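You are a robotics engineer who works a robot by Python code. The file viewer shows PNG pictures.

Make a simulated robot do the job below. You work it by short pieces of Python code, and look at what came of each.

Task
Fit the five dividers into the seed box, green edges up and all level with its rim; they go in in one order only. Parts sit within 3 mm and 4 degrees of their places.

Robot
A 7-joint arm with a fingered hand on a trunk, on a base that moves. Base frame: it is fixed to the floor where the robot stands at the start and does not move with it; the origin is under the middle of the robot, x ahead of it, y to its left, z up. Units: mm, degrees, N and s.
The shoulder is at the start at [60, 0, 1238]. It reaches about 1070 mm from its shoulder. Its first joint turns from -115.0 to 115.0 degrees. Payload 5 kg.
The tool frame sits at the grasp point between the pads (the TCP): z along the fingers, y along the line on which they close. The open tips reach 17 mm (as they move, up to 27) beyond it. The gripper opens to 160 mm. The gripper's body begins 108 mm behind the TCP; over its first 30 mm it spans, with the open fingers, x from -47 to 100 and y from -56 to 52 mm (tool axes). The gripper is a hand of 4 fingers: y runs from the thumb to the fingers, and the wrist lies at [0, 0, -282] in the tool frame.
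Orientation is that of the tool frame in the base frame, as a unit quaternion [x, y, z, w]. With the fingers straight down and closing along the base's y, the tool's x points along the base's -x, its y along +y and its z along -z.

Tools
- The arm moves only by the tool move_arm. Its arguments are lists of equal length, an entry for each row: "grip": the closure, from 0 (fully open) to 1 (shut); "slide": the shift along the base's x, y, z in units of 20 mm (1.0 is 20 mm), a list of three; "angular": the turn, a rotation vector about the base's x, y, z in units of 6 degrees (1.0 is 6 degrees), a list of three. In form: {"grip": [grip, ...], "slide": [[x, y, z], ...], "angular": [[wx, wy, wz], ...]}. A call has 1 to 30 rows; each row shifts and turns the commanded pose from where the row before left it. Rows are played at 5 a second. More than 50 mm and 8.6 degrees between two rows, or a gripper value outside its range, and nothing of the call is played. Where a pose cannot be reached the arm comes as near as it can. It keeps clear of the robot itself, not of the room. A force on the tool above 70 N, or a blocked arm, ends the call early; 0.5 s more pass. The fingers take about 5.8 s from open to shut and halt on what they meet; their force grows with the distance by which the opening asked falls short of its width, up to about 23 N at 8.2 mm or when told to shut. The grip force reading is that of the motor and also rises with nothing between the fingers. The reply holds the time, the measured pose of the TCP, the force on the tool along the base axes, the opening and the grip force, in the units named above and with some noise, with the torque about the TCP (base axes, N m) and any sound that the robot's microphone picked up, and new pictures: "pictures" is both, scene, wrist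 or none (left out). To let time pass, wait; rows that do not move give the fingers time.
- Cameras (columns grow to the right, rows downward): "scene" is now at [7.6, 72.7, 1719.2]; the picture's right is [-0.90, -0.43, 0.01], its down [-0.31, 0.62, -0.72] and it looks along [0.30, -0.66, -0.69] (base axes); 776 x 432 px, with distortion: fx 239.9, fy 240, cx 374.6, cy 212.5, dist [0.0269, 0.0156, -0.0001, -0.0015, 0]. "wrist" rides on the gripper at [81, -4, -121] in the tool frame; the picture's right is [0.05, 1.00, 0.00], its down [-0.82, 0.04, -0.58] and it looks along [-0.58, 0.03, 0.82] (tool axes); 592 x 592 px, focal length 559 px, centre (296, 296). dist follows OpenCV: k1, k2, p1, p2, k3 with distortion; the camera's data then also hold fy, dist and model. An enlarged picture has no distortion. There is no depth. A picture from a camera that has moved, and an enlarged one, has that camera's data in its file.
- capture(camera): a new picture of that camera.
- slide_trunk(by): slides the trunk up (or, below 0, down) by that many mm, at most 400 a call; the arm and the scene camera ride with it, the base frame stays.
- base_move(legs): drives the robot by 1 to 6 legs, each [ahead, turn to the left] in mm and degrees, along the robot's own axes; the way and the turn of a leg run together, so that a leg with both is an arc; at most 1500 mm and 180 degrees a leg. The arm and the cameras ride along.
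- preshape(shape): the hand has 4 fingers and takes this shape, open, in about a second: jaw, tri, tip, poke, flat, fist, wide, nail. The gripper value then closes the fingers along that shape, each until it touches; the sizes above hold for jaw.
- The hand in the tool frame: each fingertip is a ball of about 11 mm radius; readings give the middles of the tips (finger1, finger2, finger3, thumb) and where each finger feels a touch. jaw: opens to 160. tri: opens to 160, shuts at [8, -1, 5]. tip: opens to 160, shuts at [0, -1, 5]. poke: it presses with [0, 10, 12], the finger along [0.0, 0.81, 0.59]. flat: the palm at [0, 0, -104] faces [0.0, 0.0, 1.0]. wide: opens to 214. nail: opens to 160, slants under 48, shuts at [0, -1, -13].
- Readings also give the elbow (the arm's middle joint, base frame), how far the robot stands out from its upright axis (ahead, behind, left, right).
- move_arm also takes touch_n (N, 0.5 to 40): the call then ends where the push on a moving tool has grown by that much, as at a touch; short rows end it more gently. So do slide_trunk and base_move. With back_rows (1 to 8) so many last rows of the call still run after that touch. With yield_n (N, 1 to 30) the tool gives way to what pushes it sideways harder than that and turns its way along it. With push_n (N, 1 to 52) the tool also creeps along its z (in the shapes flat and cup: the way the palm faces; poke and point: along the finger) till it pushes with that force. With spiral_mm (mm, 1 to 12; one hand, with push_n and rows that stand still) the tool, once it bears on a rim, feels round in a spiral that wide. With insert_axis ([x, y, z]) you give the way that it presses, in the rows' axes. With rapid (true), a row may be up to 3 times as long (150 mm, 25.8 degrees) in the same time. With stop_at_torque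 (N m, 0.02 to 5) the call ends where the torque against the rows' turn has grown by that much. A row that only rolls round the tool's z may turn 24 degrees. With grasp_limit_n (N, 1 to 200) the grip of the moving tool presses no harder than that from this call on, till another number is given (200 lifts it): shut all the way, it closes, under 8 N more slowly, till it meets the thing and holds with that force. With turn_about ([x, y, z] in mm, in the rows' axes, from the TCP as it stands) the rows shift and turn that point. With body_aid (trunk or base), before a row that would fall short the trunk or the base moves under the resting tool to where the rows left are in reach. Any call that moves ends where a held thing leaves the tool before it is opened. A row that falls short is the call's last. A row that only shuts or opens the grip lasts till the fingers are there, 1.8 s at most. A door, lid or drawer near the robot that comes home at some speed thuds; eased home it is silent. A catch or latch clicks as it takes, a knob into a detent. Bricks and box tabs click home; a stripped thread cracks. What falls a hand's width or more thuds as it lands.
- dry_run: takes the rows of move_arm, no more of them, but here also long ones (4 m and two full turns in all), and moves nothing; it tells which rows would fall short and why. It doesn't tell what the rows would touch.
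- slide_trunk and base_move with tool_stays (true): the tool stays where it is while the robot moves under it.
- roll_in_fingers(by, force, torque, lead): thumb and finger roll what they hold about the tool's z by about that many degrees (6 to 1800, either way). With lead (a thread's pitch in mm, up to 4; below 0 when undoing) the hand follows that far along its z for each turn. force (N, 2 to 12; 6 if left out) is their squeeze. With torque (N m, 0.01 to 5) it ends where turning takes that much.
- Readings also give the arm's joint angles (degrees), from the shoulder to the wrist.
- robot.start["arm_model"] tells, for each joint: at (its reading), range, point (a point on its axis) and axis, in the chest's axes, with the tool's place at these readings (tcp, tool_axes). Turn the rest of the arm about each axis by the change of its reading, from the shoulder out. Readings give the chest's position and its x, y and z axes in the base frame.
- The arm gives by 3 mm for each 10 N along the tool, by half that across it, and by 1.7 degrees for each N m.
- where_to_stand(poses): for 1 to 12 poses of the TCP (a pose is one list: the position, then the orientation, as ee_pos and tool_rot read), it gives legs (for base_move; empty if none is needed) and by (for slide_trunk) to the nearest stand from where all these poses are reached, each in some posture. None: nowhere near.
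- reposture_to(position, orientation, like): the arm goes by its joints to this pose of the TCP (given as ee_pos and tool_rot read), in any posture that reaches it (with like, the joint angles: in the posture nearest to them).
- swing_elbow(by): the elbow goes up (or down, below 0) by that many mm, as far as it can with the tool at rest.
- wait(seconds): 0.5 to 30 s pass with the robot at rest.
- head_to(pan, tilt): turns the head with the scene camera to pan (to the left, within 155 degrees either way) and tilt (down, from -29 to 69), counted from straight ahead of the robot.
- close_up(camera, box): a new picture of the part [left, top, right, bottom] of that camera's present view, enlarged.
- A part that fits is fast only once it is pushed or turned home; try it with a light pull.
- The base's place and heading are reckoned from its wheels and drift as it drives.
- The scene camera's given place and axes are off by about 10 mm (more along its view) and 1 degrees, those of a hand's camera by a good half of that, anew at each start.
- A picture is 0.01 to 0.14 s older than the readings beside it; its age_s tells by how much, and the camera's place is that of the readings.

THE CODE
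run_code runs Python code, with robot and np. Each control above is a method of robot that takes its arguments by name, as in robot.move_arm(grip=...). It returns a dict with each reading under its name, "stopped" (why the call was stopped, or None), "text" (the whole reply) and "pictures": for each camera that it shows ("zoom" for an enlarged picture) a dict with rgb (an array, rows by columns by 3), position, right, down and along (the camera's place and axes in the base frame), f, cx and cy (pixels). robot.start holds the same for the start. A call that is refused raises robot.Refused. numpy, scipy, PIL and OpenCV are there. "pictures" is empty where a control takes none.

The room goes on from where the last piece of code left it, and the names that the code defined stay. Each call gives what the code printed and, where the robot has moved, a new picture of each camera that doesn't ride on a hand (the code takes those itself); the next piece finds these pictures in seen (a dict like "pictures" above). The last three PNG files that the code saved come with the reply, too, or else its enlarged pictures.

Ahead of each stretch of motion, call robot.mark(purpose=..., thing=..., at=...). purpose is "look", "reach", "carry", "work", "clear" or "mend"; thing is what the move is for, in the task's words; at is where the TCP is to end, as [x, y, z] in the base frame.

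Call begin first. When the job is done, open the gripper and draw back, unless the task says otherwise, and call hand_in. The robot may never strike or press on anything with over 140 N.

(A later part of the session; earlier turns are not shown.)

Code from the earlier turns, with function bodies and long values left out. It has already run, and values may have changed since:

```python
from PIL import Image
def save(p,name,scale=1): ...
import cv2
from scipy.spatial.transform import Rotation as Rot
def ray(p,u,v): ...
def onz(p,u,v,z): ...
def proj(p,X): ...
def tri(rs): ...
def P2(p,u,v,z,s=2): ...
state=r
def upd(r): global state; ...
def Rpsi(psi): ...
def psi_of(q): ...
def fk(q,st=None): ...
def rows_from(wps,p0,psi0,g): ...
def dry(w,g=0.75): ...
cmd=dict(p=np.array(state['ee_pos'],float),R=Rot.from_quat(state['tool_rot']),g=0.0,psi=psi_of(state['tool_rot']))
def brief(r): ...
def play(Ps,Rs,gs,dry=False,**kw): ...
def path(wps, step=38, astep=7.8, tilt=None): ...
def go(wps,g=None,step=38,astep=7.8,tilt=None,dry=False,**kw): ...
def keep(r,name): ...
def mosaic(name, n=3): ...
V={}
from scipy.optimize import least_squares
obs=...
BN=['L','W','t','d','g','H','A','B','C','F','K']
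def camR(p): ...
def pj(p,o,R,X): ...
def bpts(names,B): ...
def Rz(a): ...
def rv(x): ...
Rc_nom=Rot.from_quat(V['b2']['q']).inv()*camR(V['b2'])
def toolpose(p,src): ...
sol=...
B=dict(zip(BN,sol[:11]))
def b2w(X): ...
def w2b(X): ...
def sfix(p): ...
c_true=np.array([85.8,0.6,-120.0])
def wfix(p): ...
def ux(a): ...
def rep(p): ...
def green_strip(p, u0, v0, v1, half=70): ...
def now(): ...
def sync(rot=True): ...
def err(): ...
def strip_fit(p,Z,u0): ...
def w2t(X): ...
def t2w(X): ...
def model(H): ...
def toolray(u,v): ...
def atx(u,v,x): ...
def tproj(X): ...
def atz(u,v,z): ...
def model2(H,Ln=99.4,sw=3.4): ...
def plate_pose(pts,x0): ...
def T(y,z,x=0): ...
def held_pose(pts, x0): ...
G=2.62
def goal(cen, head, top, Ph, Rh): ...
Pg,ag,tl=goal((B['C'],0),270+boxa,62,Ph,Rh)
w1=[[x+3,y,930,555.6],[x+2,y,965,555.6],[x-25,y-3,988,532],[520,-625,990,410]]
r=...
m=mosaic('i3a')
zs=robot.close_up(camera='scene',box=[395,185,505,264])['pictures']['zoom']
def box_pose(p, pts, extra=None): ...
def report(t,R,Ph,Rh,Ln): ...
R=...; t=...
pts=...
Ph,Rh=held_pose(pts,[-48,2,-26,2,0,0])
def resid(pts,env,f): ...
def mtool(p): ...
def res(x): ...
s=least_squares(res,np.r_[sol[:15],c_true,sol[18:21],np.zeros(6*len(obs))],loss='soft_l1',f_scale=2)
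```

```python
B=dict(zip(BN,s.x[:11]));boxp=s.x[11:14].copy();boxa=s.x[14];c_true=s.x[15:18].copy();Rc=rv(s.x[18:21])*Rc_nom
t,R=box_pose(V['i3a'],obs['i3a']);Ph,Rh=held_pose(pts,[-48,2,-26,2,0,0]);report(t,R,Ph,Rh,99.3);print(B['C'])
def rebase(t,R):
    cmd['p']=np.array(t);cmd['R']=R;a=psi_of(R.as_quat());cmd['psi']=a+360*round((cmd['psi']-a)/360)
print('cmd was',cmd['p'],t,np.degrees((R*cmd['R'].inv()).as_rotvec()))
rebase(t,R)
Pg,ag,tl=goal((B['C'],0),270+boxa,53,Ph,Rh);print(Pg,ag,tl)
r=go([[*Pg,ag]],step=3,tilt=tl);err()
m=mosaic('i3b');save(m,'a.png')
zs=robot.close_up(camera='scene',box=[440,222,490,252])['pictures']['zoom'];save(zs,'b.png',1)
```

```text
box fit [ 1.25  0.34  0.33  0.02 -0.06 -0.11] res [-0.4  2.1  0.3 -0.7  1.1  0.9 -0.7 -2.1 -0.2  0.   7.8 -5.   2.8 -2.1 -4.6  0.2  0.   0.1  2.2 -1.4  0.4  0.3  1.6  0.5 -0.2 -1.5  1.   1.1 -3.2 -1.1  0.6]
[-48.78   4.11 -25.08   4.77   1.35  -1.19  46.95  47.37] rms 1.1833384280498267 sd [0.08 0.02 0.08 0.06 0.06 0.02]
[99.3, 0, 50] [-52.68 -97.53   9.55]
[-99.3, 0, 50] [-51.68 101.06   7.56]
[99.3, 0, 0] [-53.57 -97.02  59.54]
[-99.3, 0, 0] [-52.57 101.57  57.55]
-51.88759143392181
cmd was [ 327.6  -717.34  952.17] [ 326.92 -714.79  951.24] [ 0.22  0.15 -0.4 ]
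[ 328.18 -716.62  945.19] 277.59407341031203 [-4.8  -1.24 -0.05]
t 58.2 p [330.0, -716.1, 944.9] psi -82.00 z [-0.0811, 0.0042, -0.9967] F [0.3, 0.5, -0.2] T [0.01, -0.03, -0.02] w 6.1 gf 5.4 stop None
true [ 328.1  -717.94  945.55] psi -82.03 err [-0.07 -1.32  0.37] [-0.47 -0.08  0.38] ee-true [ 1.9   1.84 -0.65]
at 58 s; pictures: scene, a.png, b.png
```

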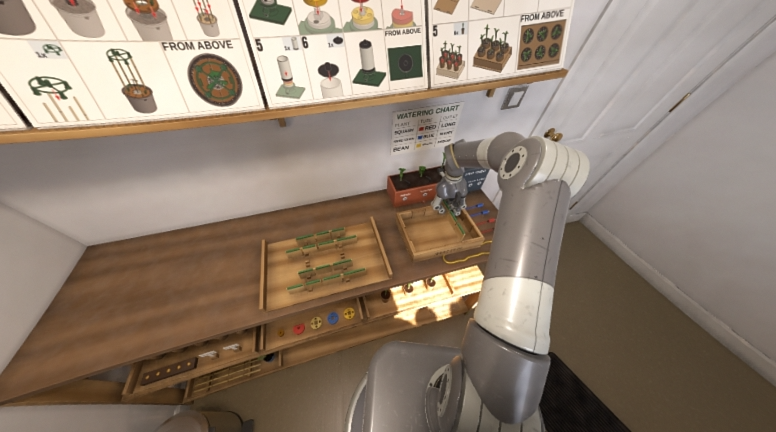

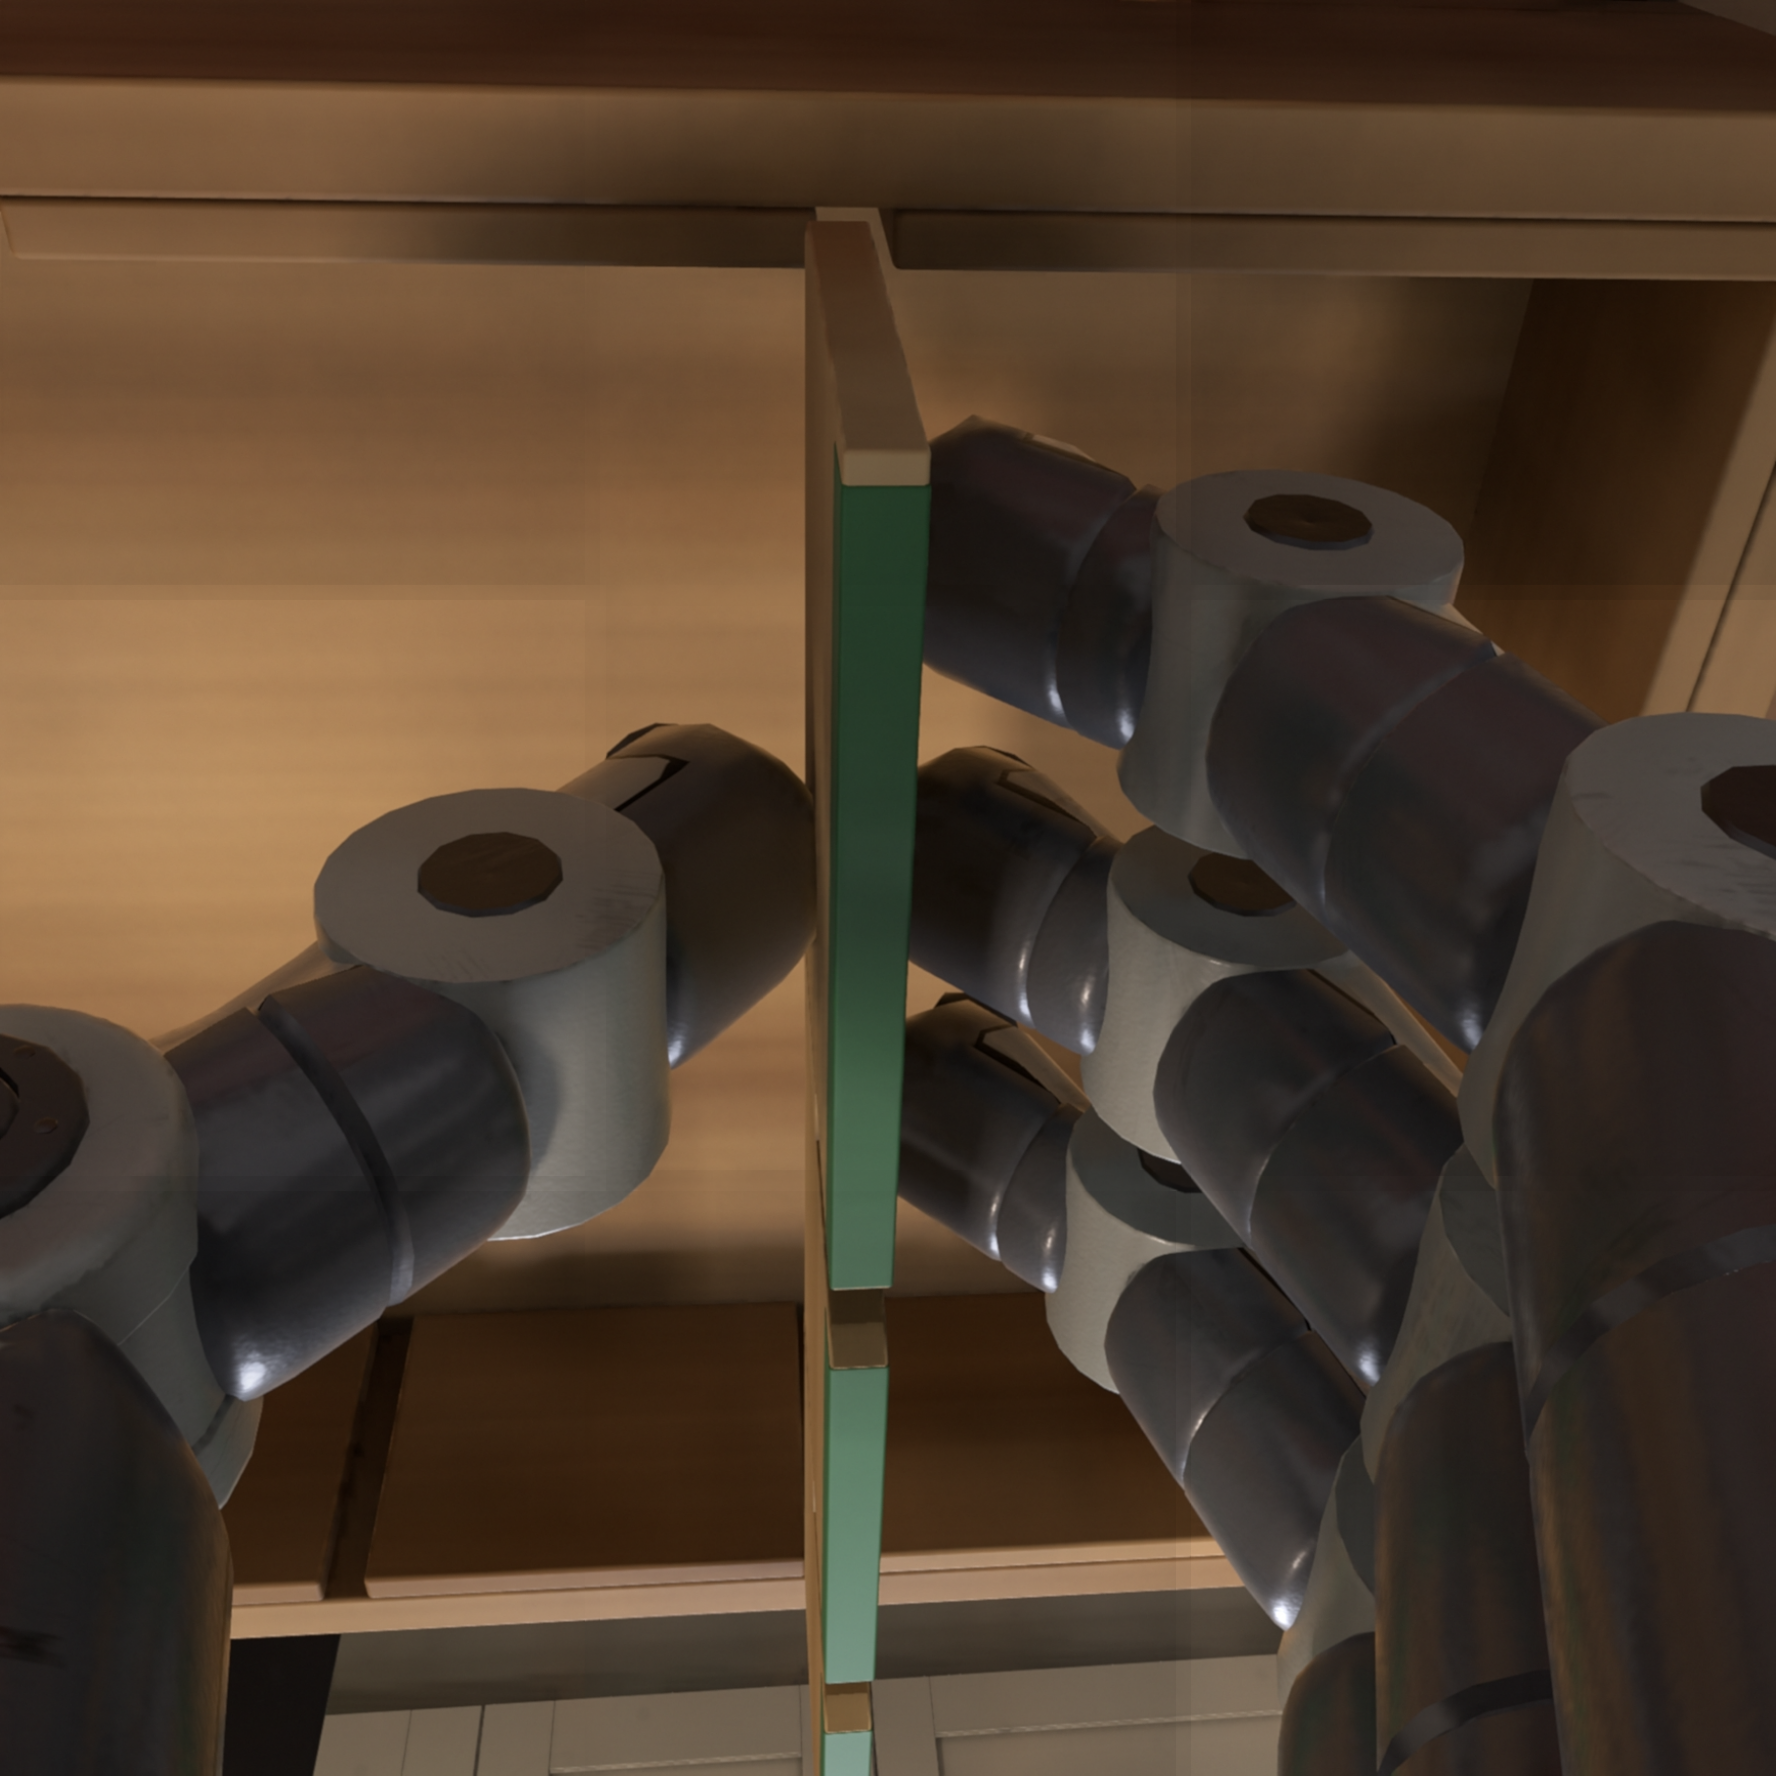

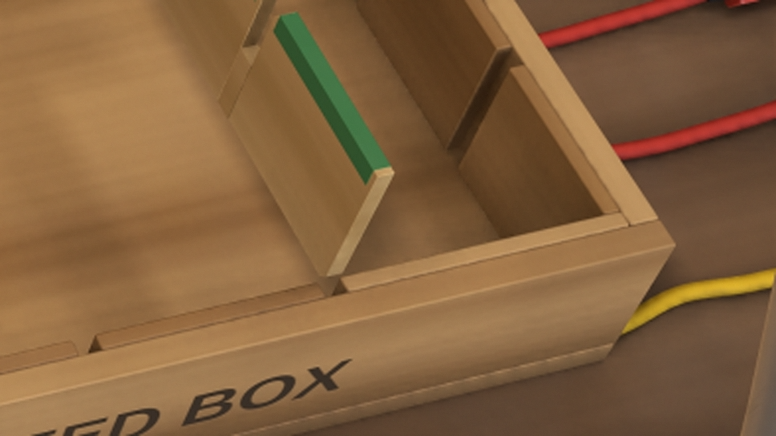

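```python
obs['i3b']=[("C+g,-W,0",816,206),("C-g,-W,0",896,209),("C-g,-W+d,0",897,269),("B-g,-W+d,0",13,258),("B-g,-W,0",1,196),("-L+d,n,-H",1534,280),("-L,n,0",1775,463),("-L,n,0",1690,711),("n,-W-t,0",0,74),("n,-W-t,0",1775,111),("n,-W,0",1775,222),("B+g,W,0",324,1602),("B-g,W,0",368,1598),("B-g,W-d,0",363,1580),("C+g,W-d,-H",797,1303),("B-g,W-d,-H",413,1316),("C+g,W-d,0",802,1562),("n,W+t,0",232,1639),("n,W+t,0",1243,1586)]
t,R=box_pose(V['i3b'],obs['i3b']);report(t,R,Ph,Rh,99.3);print('err',Rz(-boxa).apply(t-cmd['p']),Rz(-boxa).apply(np.degrees((R*cmd['R'].inv()).as_rotvec())))
```

```text
box fit [ 1.63  0.91 -0.19 -0.01 -0.17 -0.07] res [ 0.7  1.9  0.8  0.2 -2.2 -2.7  0.6 -2.6 -3.2 -0.4  2.5  0.3 -3.5  0.7  0.6  0.4 -1.2 -1.1  0.5  0.6  0.8  1.  -1.8  1.2  0.7  2.8  3.6 -3.4 -0.2 -0.8]
[99.3, 0, 50] [ -50.07 -100.16    3.63]
[-99.3, 0, 50] [-51.14  98.43   1.87]
[99.3, 0, 0] [-50.22 -99.72  53.63]
[-99.3, 0, 0] [-51.28  98.87  51.87]
err [ 1.47 -0.65  0.18] [-0.51 -0.17  0.31]
at 58 s; pictures: none, as the robot has not moved
```

```python
def nudge(t,R,Pg,ag,tl,gain=0.85,step=2,**kw):
    # take out most of the measured error on the way to the goal
    e=(R*cmd['R'].inv()).as_rotvec();rebase(cmd['p']+gain*(t-cmd['p']),Rot.from_rotvec(gain*e)*cmd['R'])
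    return go([[*Pg,ag]],step=step,tilt=tl,**kw)
def track(a,b,pts,h=22,w=45):
    A=cv2.cvtColor(V[a]['rgb'],cv2.COLOR_RGB2GRAY);Bm=cv2.cvtColor(V[b]['rgb'],cv2.COLOR_RGB2GRAY);pad=h+w
    A=cv2.copyMakeBorder(A,*[pad]*4,cv2.BORDER_REPLICATE);Bm=cv2.copyMakeBorder(Bm,*[pad]*4,cv2.BORDER_REPLICATE);out=[]
    for n,u,v in pts:
        U,W_=int(u)+pad,int(v)+pad
        c=cv2.matchTemplate(Bm[W_-pad:W_+pad+1,U-pad:U+pad+1],A[W_-h:W_+h+1,U-h:U+h+1],cv2.TM_CCOEFF_NORMED)
        j,i=np.unravel_index(c.argmax(),c.shape)
        if c.max()>.85: out.append((n,u+i-w,v+j-w))
    return out
Pg,ag,tl=goal((B['C'],0),270+boxa,51.5,Ph,Rh)
r=nudge(t,R,Pg,ag,tl,step=1.5)
m=mosaic('i3c');I=m['rgb']
Image.fromarray(np.concatenate([I[100:400,600:1100],I[1400:1700,600:1100]],1)).resize((1500,450)).save('a.png')
o=track('i3b','i3c',[q for q in obs['i3b'] if abs(q[1]-850)>80]);print(o)
t,R=box_pose(m,o);report(t,R,Ph,Rh,99.3)
```

```text
t 59.0 p [328.1, -717.9, 944.6] psi -82.50 z [-0.0886, 0.0112, -0.996] F [-0.3, 0.7, 0.7] T [-0.03, 0.0, -0.01] w 6.1 gf 6.2 stop None
[('B-g,-W,0', np.int64(8), np.int64(197)), ('-L+d,n,-H', np.int64(1513), np.int64(266)), ('-L,n,0', np.int64(1667), np.int64(712)), ('n,-W-t,0', np.int64(40), np.int64(74)), ('n,-W-t,0', np.int64(1730), np.int64(93)), ('n,-W,0', np.int64(1732), np.int64(205)), ('B+g,W,0', np.int64(315), np.int64(1599)), ('B-g,W,0', np.int64(359), np.int64(1595)), ('B-g,W-d,0', np.int64(354), np.int64(1577)), ('B-g,W-d,-H', np.int64(412), np.int64(1316)), ('n,W+t,0', np.int64(232), np.int64(1636)), ('n,W+t,0', np.int64(1234), np.int64(1574))]
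box fit [ 3.17  0.28  2.03 -0.82 -0.12  0.21] res [-24.6  -4.2   1.8  -7.3  -0.7   2.8   1.    5.7  -1.2   7.3   0.    7.4   0.4  -2.6   1.    0.8  -0.4]
[99.3, 0, 50] [-51.66 -99.9    5.55]
[-99.3, 0, 50] [-51.59  98.69   3.09]
[99.3, 0, 0] [-51.42 -99.28  55.55]
[-99.3, 0, 0] [-51.35  99.31  53.08]
at 59 s; pictures: scene, a.png
```

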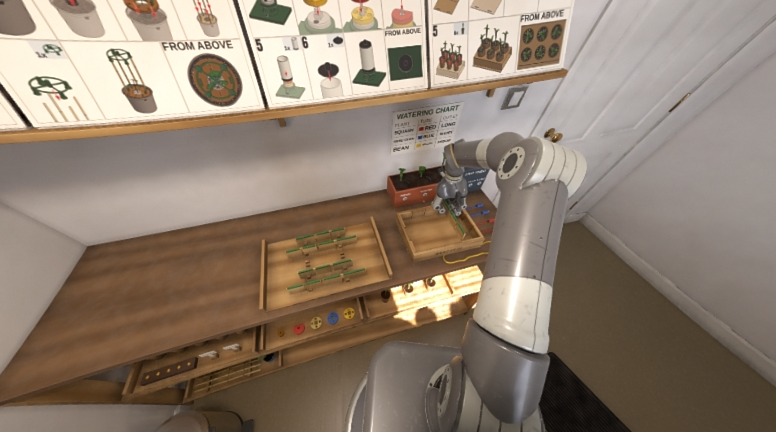

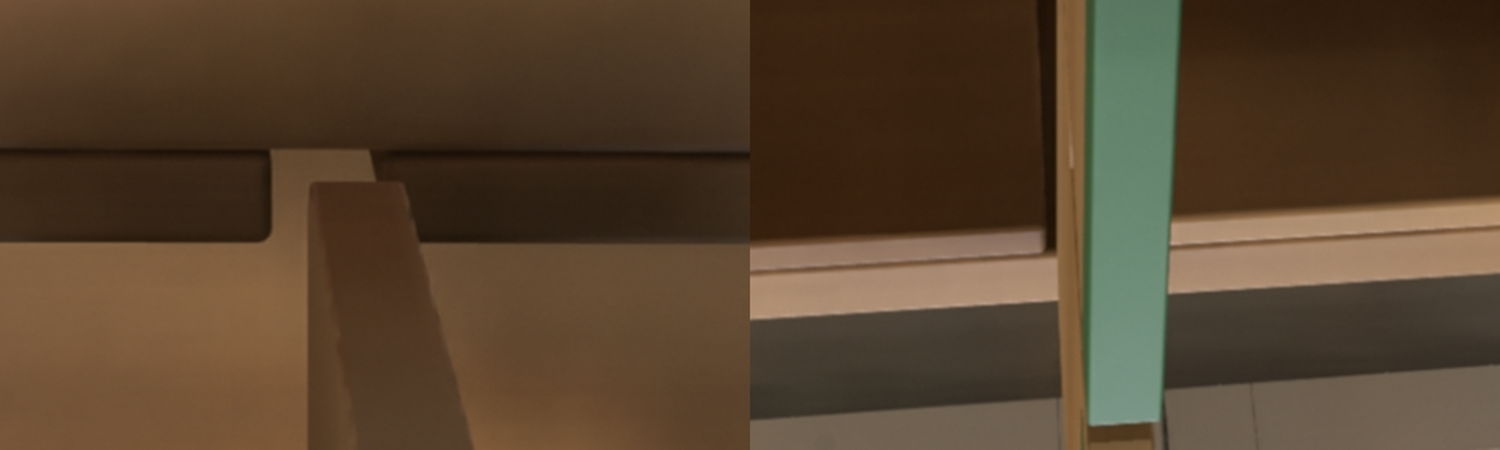

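```python
def shifted(P,R,dn,df,dl,dz,Ln,Ph,Rh):
    # move the plate's +x end by dn and its -x end by df along the plate's y (picture right), dl along its x, dz down
    Rw=R*Rh;c=P+R.apply(Ph);dR=Rot.from_rotvec(Rw.apply([0,0,(dn-df)/(2*Ln)]))
    return c+dR.apply(P-c)+Rw.apply([dl,(dn+df)/2,0])-[0,0,dz],dR*R
def seq(steps,Ln,g=1,**kw):
    Q=[shifted(cmd['p'],cmd['R'],*s_,Ln,Ph,Rh) for s_ in steps]
    r=play([q[0] for q in Q],[q[1] for q in Q],[g]*len(Q),**kw)
    a=psi_of(cmd['R'].as_quat());cmd['psi']=a+360*round((cmd['psi']-a)/360);return r
r=seq([(-.5,0,0,.3),(-.8,0,0,1),(-.9,0,0,2),(-1,0,0,3),(-1,0,0,4),(-1,0,0,5.5),(-1,0,0,7)],99.3,touch_n=1.5);print(r.get('touch'))
m=mosaic('i3d');I=m['rgb']
Image.fromarray(np.concatenate([I[100:600,600:1100],I[1276:1776,600:1100]],1)).resize((1500,750)).save('a.png')
zs=robot.close_up(camera='scene',box=[440,222,490,252])['pictures']['zoom'];save(zs,'b.png',1)
```

```text
t 60.8 p [328.1, -717.3, 937.9] psi -81.94 z [-0.0885, 0.0107, -0.996] F [-0.5, 1.0, 0.5] T [-0.02, -0.03, 0.0] w 5.7 gf 5.9 stop None
[[30.0, 1.9, 5.4], [-0.1, 2.9, 5.7], [-30.5, 3.5, 5.5], [0.0, -1.8, 4.1]]
at 61 s; pictures: scene, a.png, b.png
```

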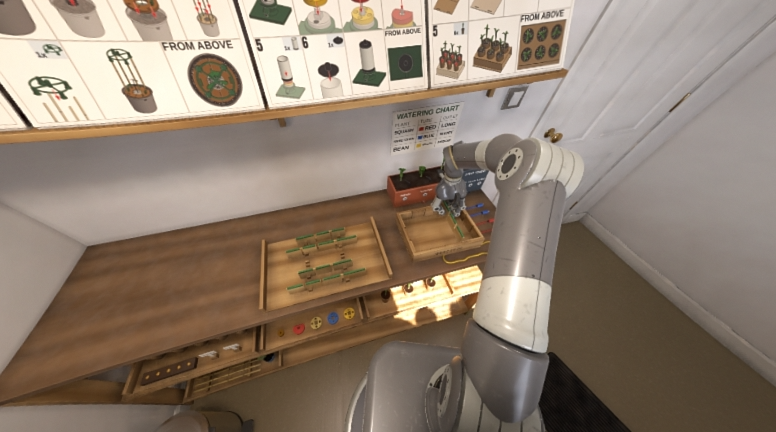

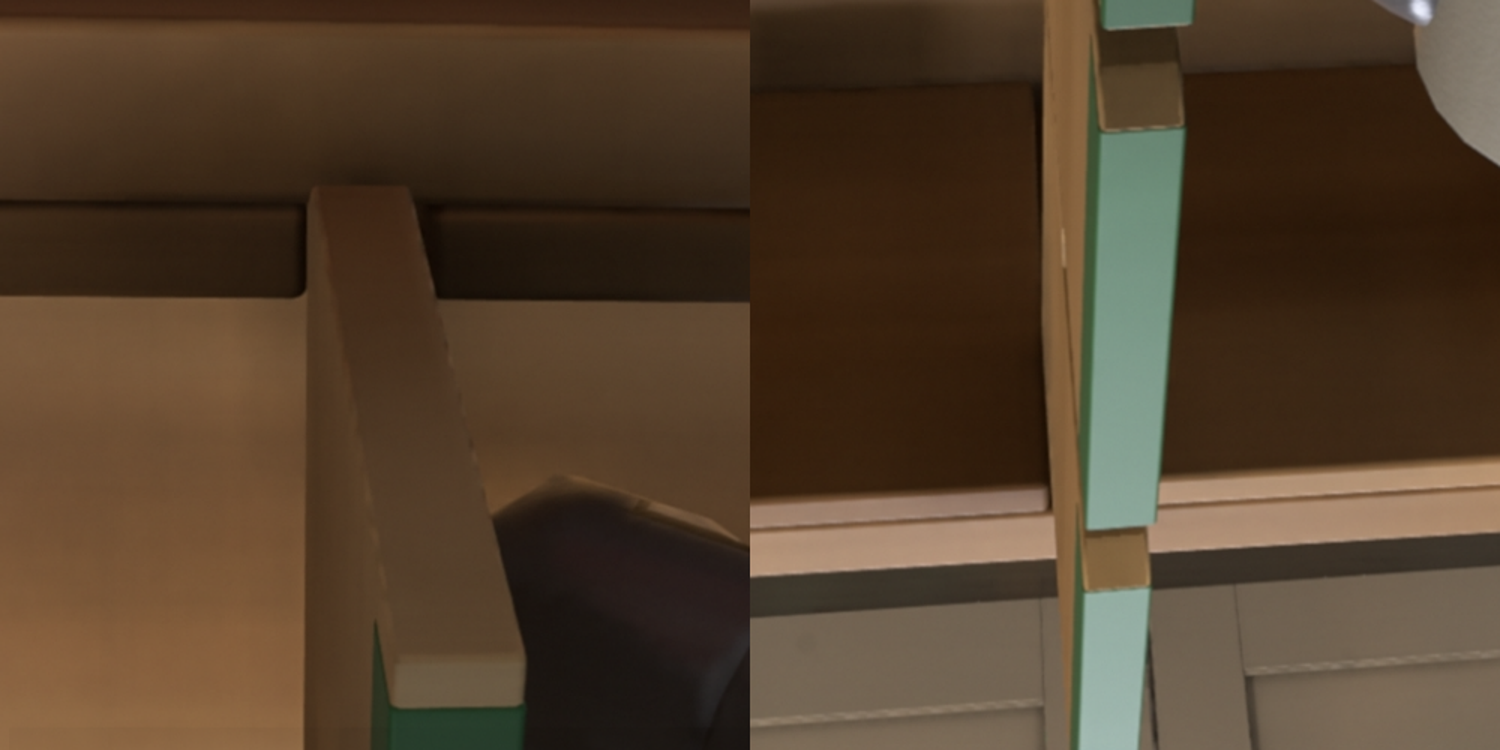

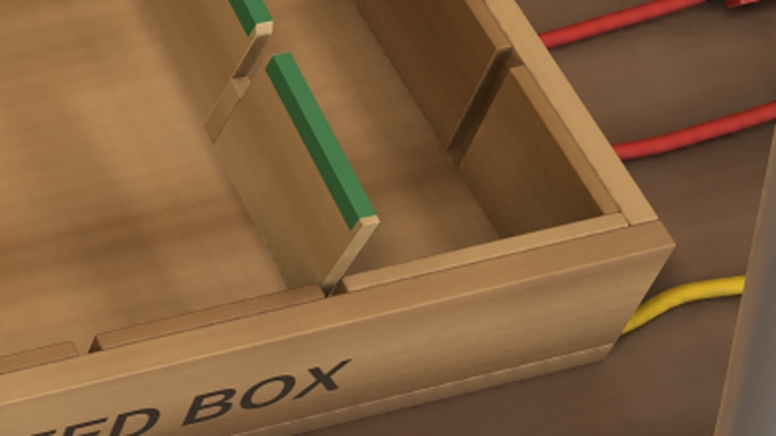

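```python
save(V['i3d'],'a.png')
```

```text
at 61 s; pictures: a.png
```

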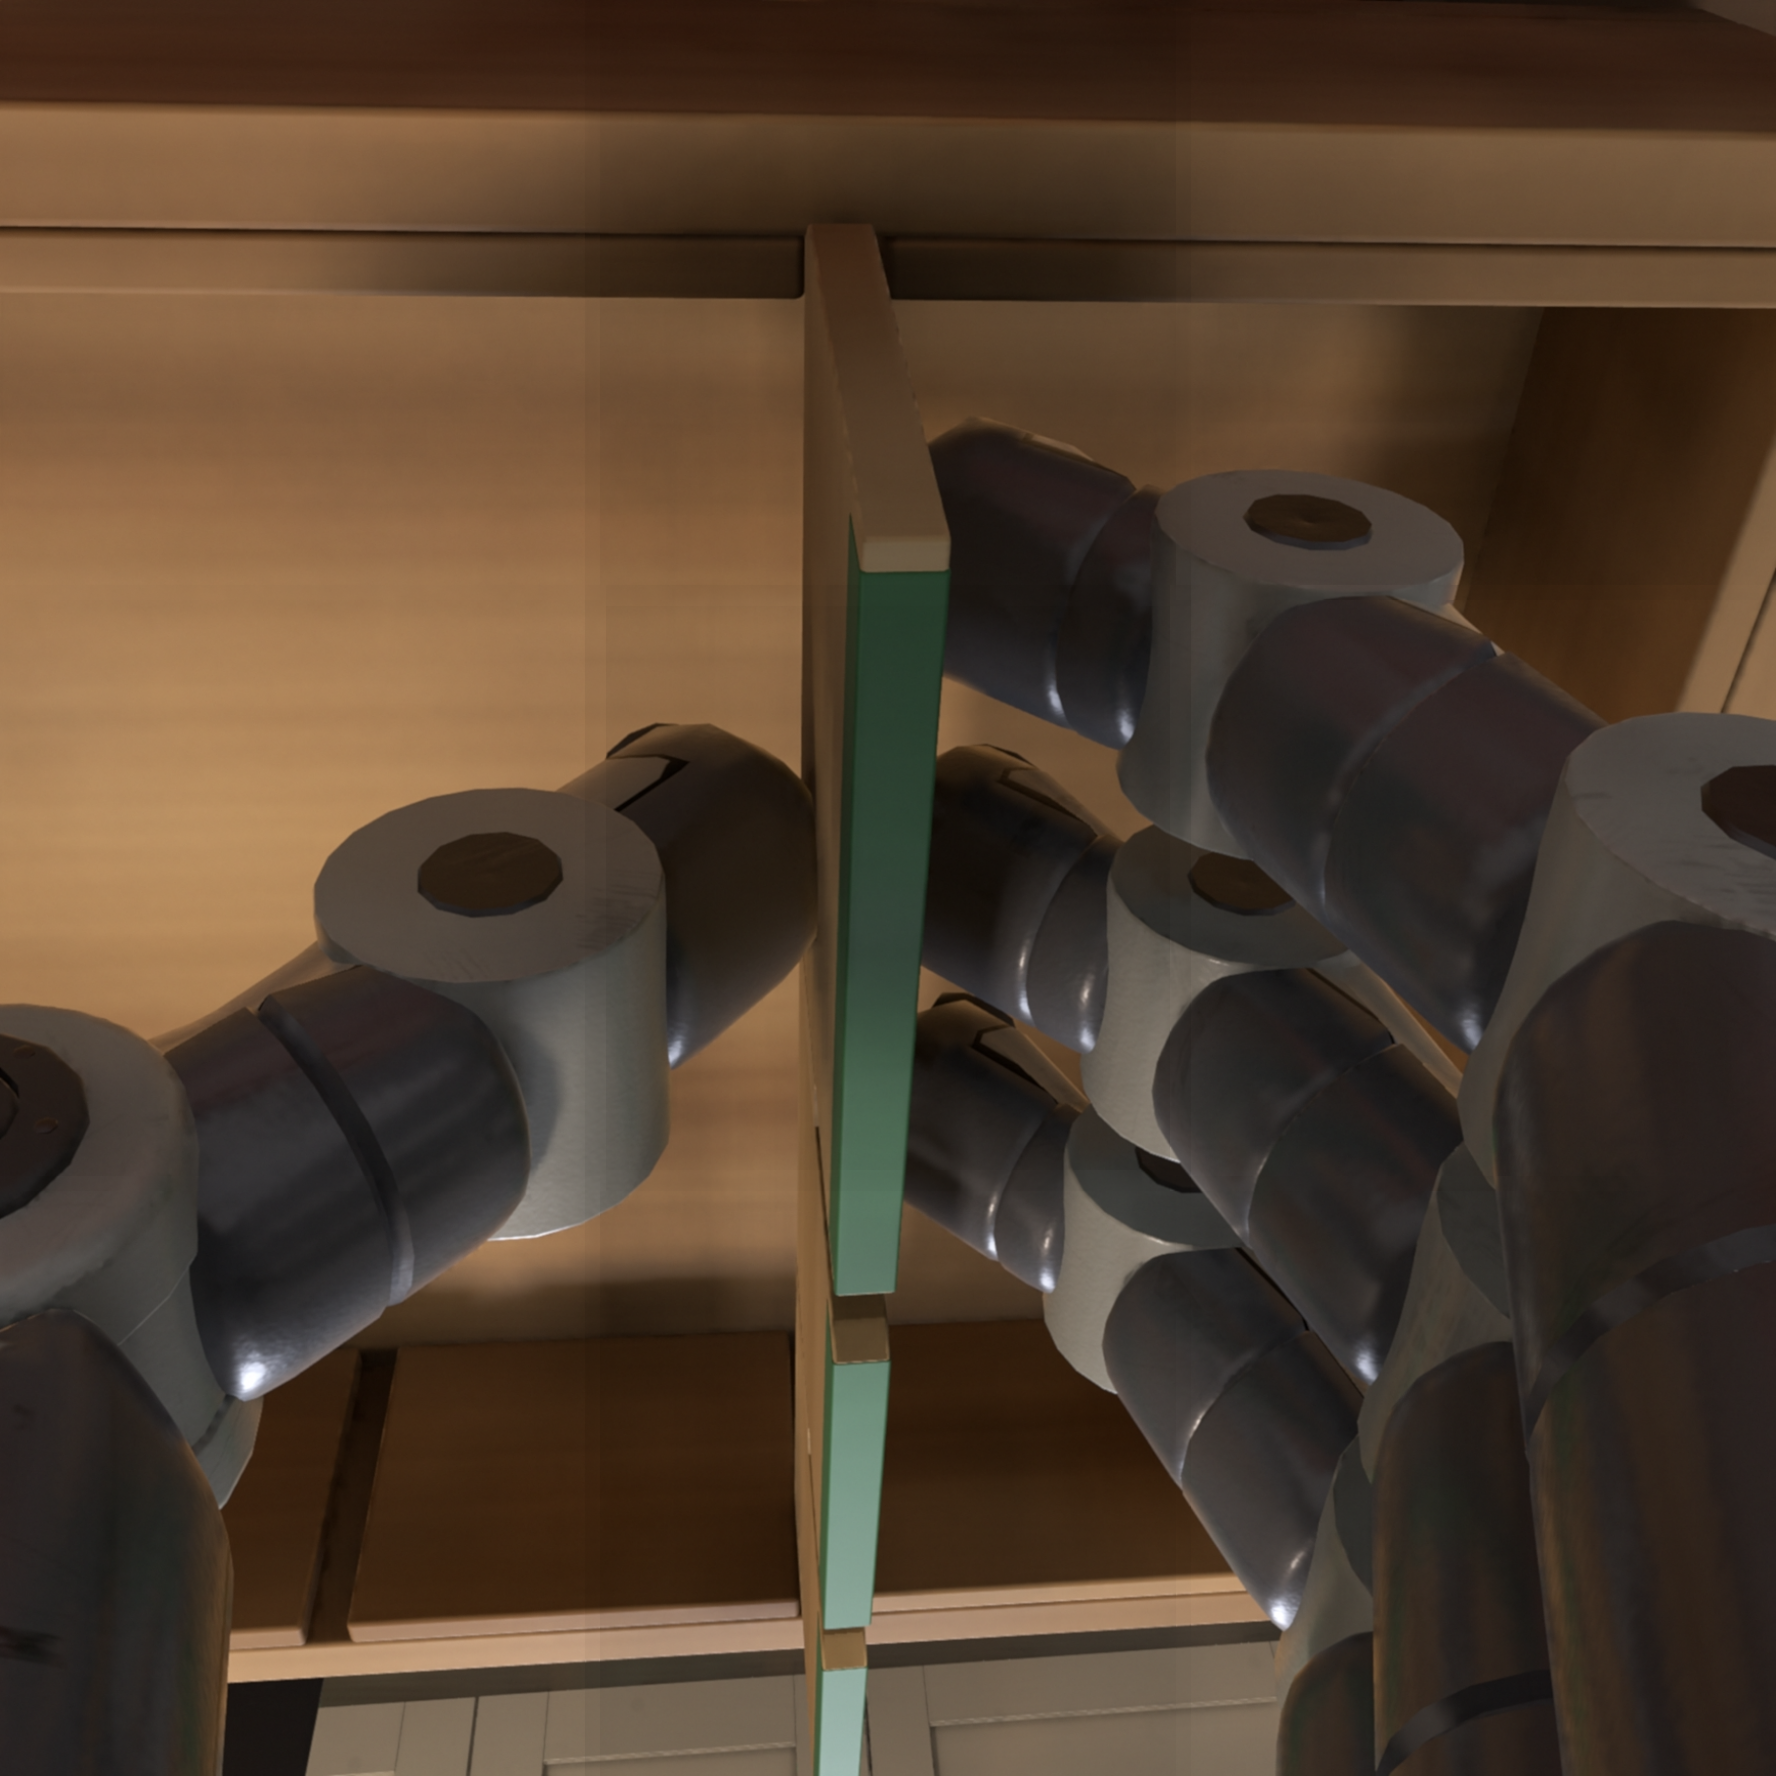

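```python
obs['i3d']=[("C+g,-W,0",804,236),("C+g,-W+d,0",804,298),("n,-W,0",0,226),("n,-W+d,0",0,290),("n,-W+d,0",1775,308),("-L+d,n,-H",1546,308),("-L,n,0",1775,577),("-L,n,0",1726,711),("n,-W-t,0",0,100),("n,-W-t,0",1775,133),("n,-W,0",1775,247),("B+g,W,0",304,1646),("B-g,W,0",350,1642),("B-g,W-d,0",347,1624),("C+g,W-d,-H",787,1333),("B-g,W-d,-H",398,1348),("B+g,W-d,-H",359,1349),("C+g,W-d,0",798,1602),("n,W+t,0",230,1683),("n,W+t,0",1262,1621)]
t,R=box_pose(V['i3d'],obs['i3d'])
pts=[((99.3,-2.5,0),(862,536)),((99.3,2.5,0),(950,536)),((99.3,-2.5,None),(810,225)),((99.3,2.5,None),(872,224)),((27.4,-G,0),(834,1294)),((27.4,G,0),(896,1292)),((16.9,-G,0),(833,1364)),((16.9,G,0),(890,1361)),((-34.9,-G,0),(824,1629)),((-34.9,G,0),(872,1625)),((-45.4,-G,0),(822,1670)),((-45.4,G,0),(867,1667))]
Ph,Rh=held_pose(pts,[-48,2,-26,2,0,0]);report(t,R,Ph,Rh,99.3)
print('err',Rz(-boxa).apply(t-cmd['p']),Rz(-boxa).apply(np.degrees((R*cmd['R'].inv()).as_rotvec())))
print('dip',w2b(t+R.apply([43.5,31,-16])))
save(robot.close_up(camera='wrist',box=[240,50,340,150])['pictures']['zoom'],'a.png')
```

```text
box fit [ 0.47  1.01 -0.13  0.14 -0.16 -0.08] res [ 0.   0.7 -0.2 -1.7  0.7 -1.2 -2.6  3.4  0.4 -1.7  0.4  0.3  1.7  0.3 -0.9  1.1  0.4 -1.   1.3  0.5 -0.2 -0.3  1.6 -2.   2.4  0.2 -2.4 -1.2 -0.1]
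[-51.06   4.19 -21.01   6.1    6.68  -0.49  46.06  46.45] rms 0.8118123932504683 sd [0.11 0.02 0.1  0.06 0.07 0.02]
[99.3, 0, 50] [ -51.12 -101.97    0.42]
[-99.3, 0, 50] [-51.31  95.79 -17.73]
[99.3, 0, 0] [-52.2  -97.41  50.2 ]
[-99.3, 0, 0] [-52.39 100.36  32.05]
err [-0.55 -0.85  0.5 ] [0.13 0.07 0.01]
dip [-81.08 -92.5   36.14]
at 61 s; pictures: a.png
```

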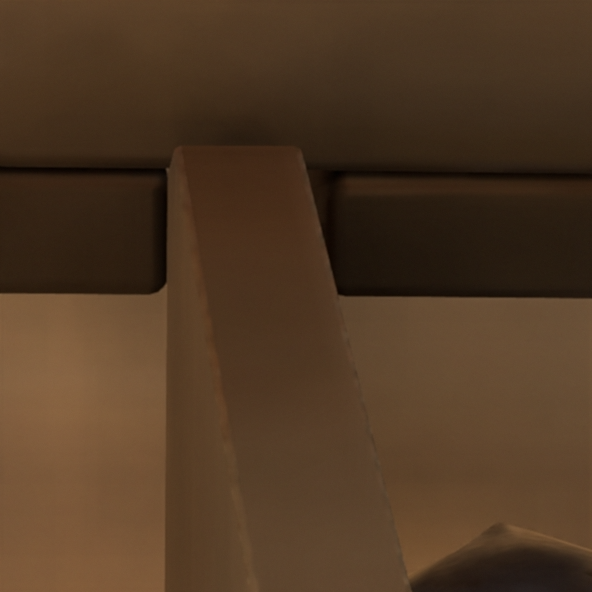

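```python
B={k:v*1.004 for k,v in B.items()}
t,R=box_pose(V['i3d'],obs['i3d']);report(t,R,Ph,Rh,99.3);print(B['C'],B['W'])
rebase(cmd['p']+.7*(t-cmd['p']),R)
def pose_by(pt_plate,pt_box,head,pitch):
    Rw=Rpsi(head)*Rot.from_euler('y',pitch,degrees=True);Rt=Rw*Rh.inv()
    return b2w(pt_box)-Rt.apply(Ph+Rh.apply(pt_plate)),Rt
Q=[pose_by([99.3,0,50],[B['C']+dx,y,z],270+boxa,f) for dx,y,z,f in [(.5,-101.3,1.6,4.5),(.1,-100,2,3.3),(0,-99.2,1.6,2.4),(0,-99.1,.3,2.1),(0,-99.1,-1.2,1.8),(0,-99.1,-2.7,1.5),(0,-99.1,-4,1.3)]]
print(Q[0][0]-cmd['p'])
r=play([q[0] for q in Q],[q[1] for q in Q],[1]*len(Q),touch_n=1.5)
m=mosaic('i3e');I=m['rgb']
Image.fromarray(np.concatenate([I[100:600,600:1100],I[1276:1776,600:1100]],1)).resize((1500,750)).save('a.png')
```

```text
box fit [ 0.39  0.44  0.41  0.15 -0.16 -0.08] res [ 0.   0.7 -0.2 -1.7  0.7 -1.2 -2.6  3.4  0.5 -1.7  0.4  0.3  1.7  0.3 -0.9  1.1  0.4 -1.   1.3  0.5 -0.2 -0.3  1.6 -2.   2.4  0.2 -2.4 -1.2 -0.1]
[99.3, 0, 50] [ -51.29 -102.52    0.96]
[-99.3, 0, 50] [-51.49  95.25 -17.19]
[99.3, 0, 0] [-52.37 -97.96  50.74]
[-99.3, 0, 0] [-52.56  99.81  32.59]
-52.0951417996575 99.9512823229051
[-0.06  0.56  1.62]
t 62.5 p [329.0, -717.1, 937.9] psi -82.39 z [-0.1169, 0.0754, -0.9903] F [-0.7, 0.5, -0.2] T [-0.03, -0.02, 0.0] w 5.5 gf 6.1 stop None
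at 63 s; pictures: scene, a.png
```

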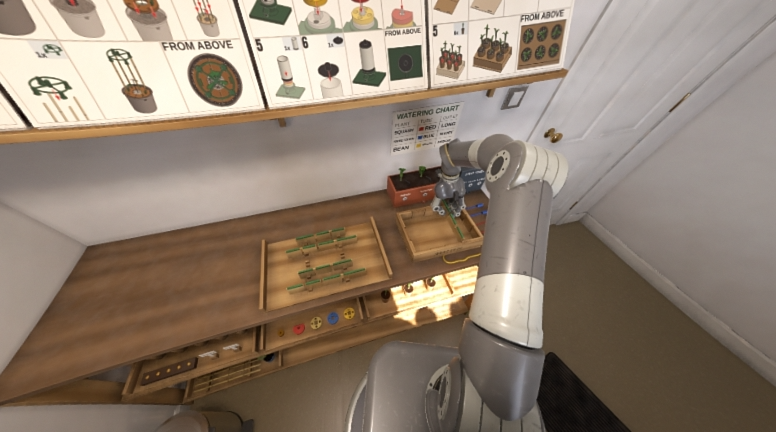

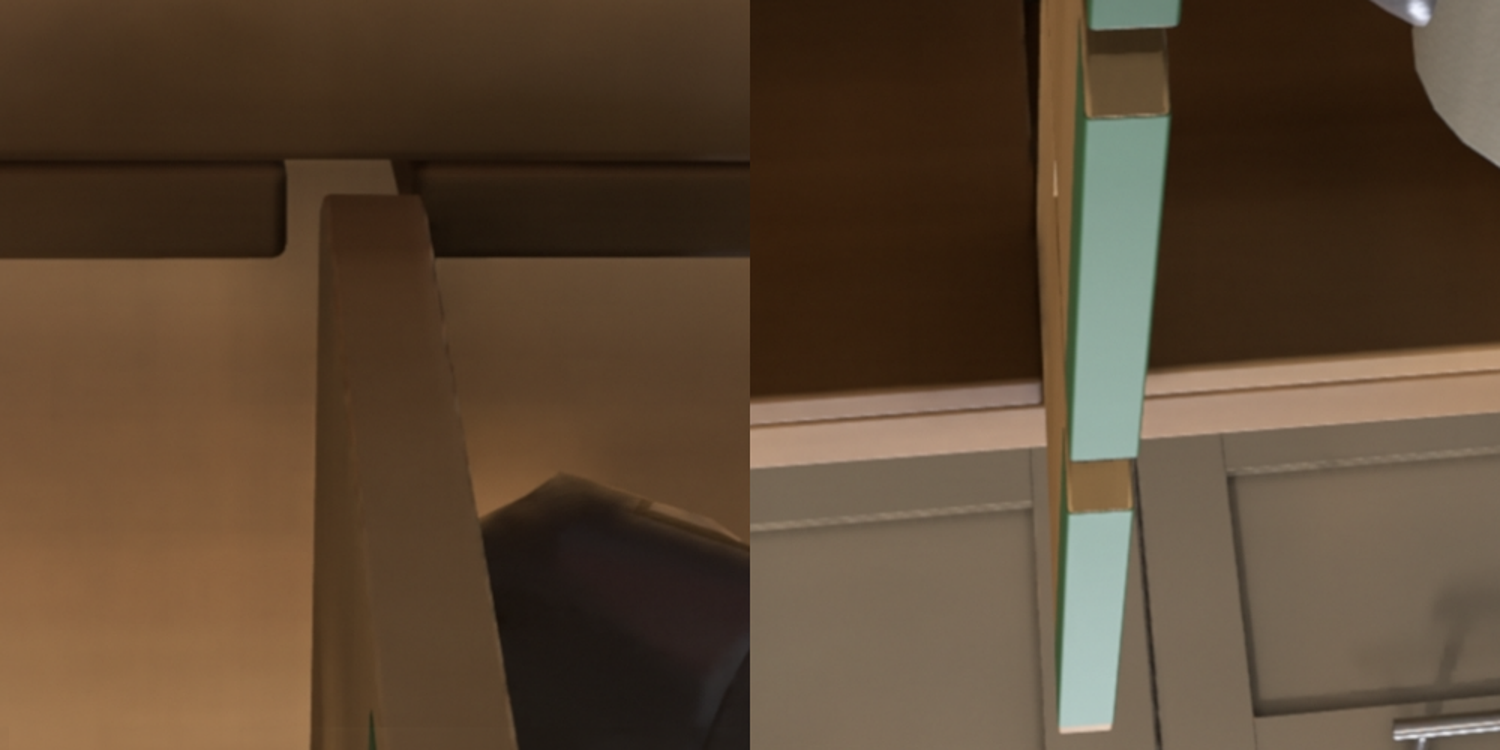

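```python
save(V['i3e'],'a.png');print(state['touch'])
```

```text
[[30.6, 3.3, 5.0], [-0.2, 3.4, 5.0], [-30.4, 3.2, 4.9], [0.2, -2.5, 3.8]]
at 63 s; pictures: a.png
```

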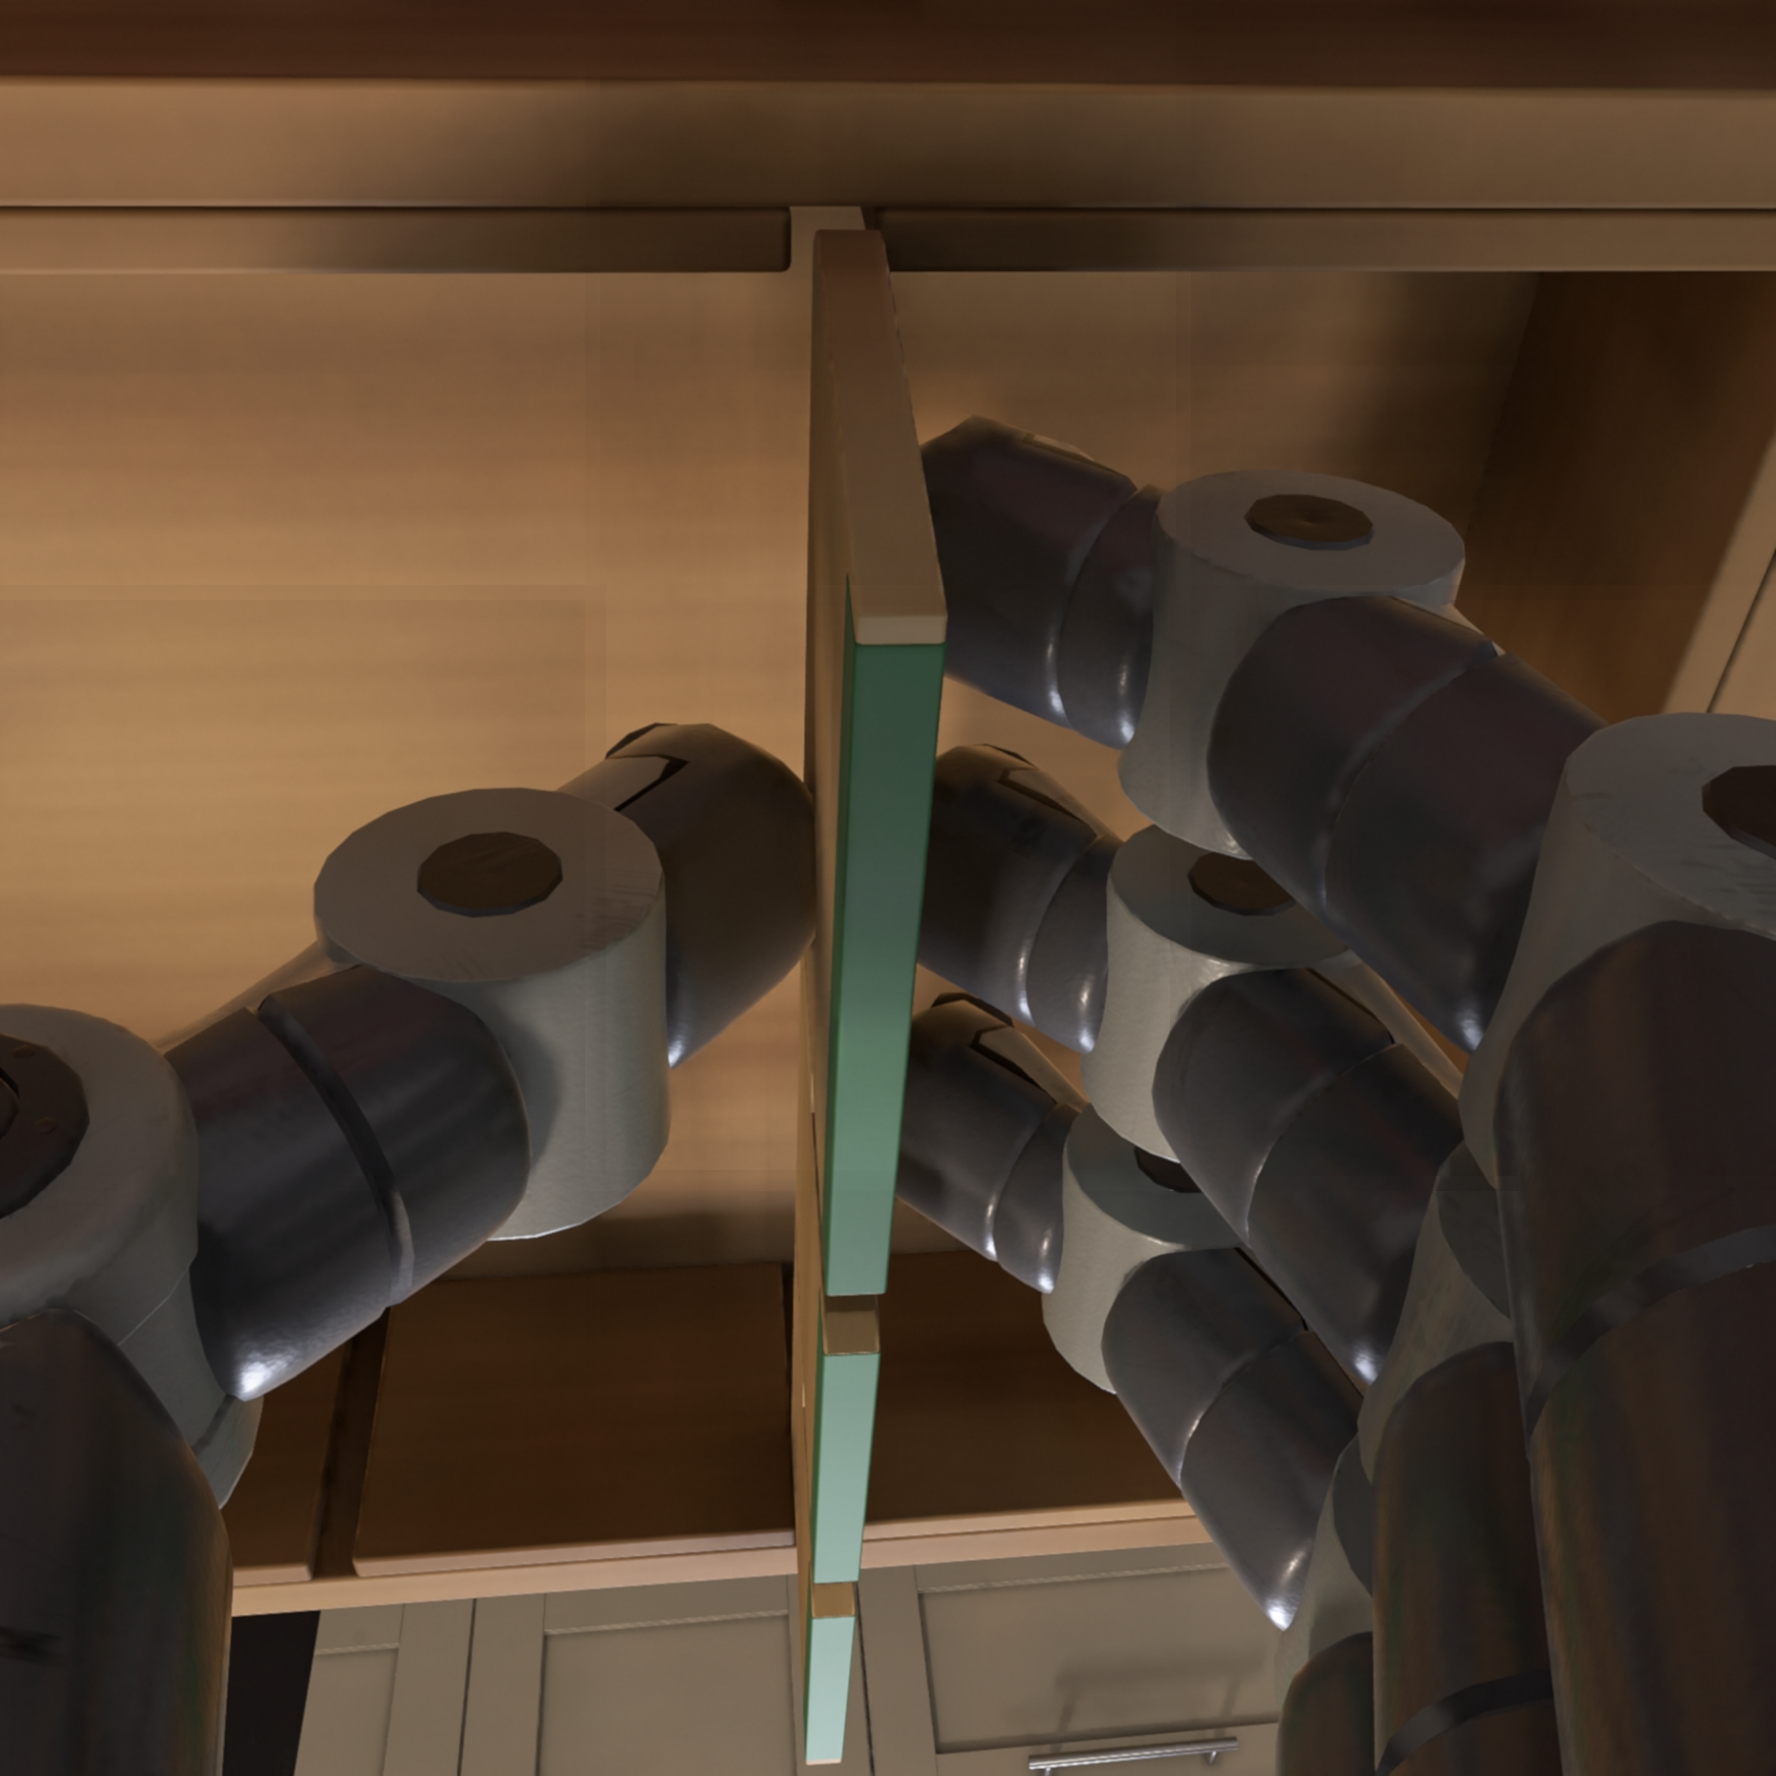

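```python
obs['i3e']=[("C+g,-W,0",790,207),("C+g,-W+d,0",790,271),("C-g,-W,0",877,208),("n,-W,0",0,206),("n,-W+d,0",0,273),("n,-W+d,0",1775,271),("-L+d,n,-H",1537,272),("-L,n,0",1775,551),("-L,n,0",1710,711),("n,-W-t,0",0,77),("n,-W-t,0",1775,90),("n,-W,0",1775,209),("B+g,W,0",311,1579),("B-g,W,0",356,1576),("B-g,W-d,0",353,1559),("C+g,W-d,-H",782,1263),("C+g,W-d,0",792,1529),("n,W+t,0",234,1616),("n,W+t,0",1207,1543)]
t,R=box_pose(V['i3e'],obs['i3e'])
pts=[((99.3,-2.5,0),(857,615)),((99.3,2.5,0),(947,614)),((99.3,-2.5,None),(818,231)),((99.3,2.5,None),(881,230)),((27.4,-G,0),(827,1295)),((27.4,G,0),(886,1293)),((16.9,-G,0),(823,1355)),((16.9,G,0),(880,1353)),((-34.9,-G,0),(814,1583)),((-34.9,G,0),(859,1580)),((-45.4,-G,0),(811,1618)),((-45.4,G,0),(855,1615)),((-99.3,-2.5,0),(806,1764)),((-99.3,2.5,0),(841,1762))]
Ph,Rh=held_pose(pts,[-48,2,-26,2,0,0]);report(t,R,Ph,Rh,99.3)
print('err',Rz(-boxa).apply(t-cmd['p']),Rz(-boxa).apply(np.degrees((R*cmd['R'].inv()).as_rotvec())))
for n,X in [('dip',[43.5,31,-16]),('f1',[30,13,6]),('f3',[-30,13,6]),('th',[0,-13,3]),('cam',[105,0,-120])]: print(n,Rh.inv().apply(np.array(X)-Ph))
```

```text
box fit [ 1.24 -0.7  -0.2  -0.06 -0.15  0.01] res [-0.6  1.4 -0.4 -1.3  0.2  0.5  1.4 -1.6 -3.4  8.1  0.6 -2.  -0.9  1.1  0.7  0.3  0.7  1.2  0.3 -1.2  1.8 -2.3  0.7  3.1 -0.8 -0.9 -1.8]
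[-53.16   3.18 -17.05   5.18  10.89   0.07  46.78  47.18] rms 0.7413751141938922 sd [0.11 0.02 0.1  0.06 0.05 0.02]
[99.3, 0, 50] [-53.08 -99.93   0.81]
[-99.3, 0, 50] [-51.78  97.73 -18.4 ]
[99.3, 0, 0] [-52.32 -95.1   50.57]
[-99.3, 0, 0] [-51.02 102.56  31.36]
err [-0.37 -0.03  1.08] [-0.   -0.17 -0.26]
dip [94.76 29.33 16.72]
f1 [77.32 13.14 37.31]
f3 [18.4  12.19 26.02]
th [ 48.4  -13.5   31.07]
cam [174.76  -9.78 -70.62]
at 63 s; pictures: none, as the robot has not moved
```

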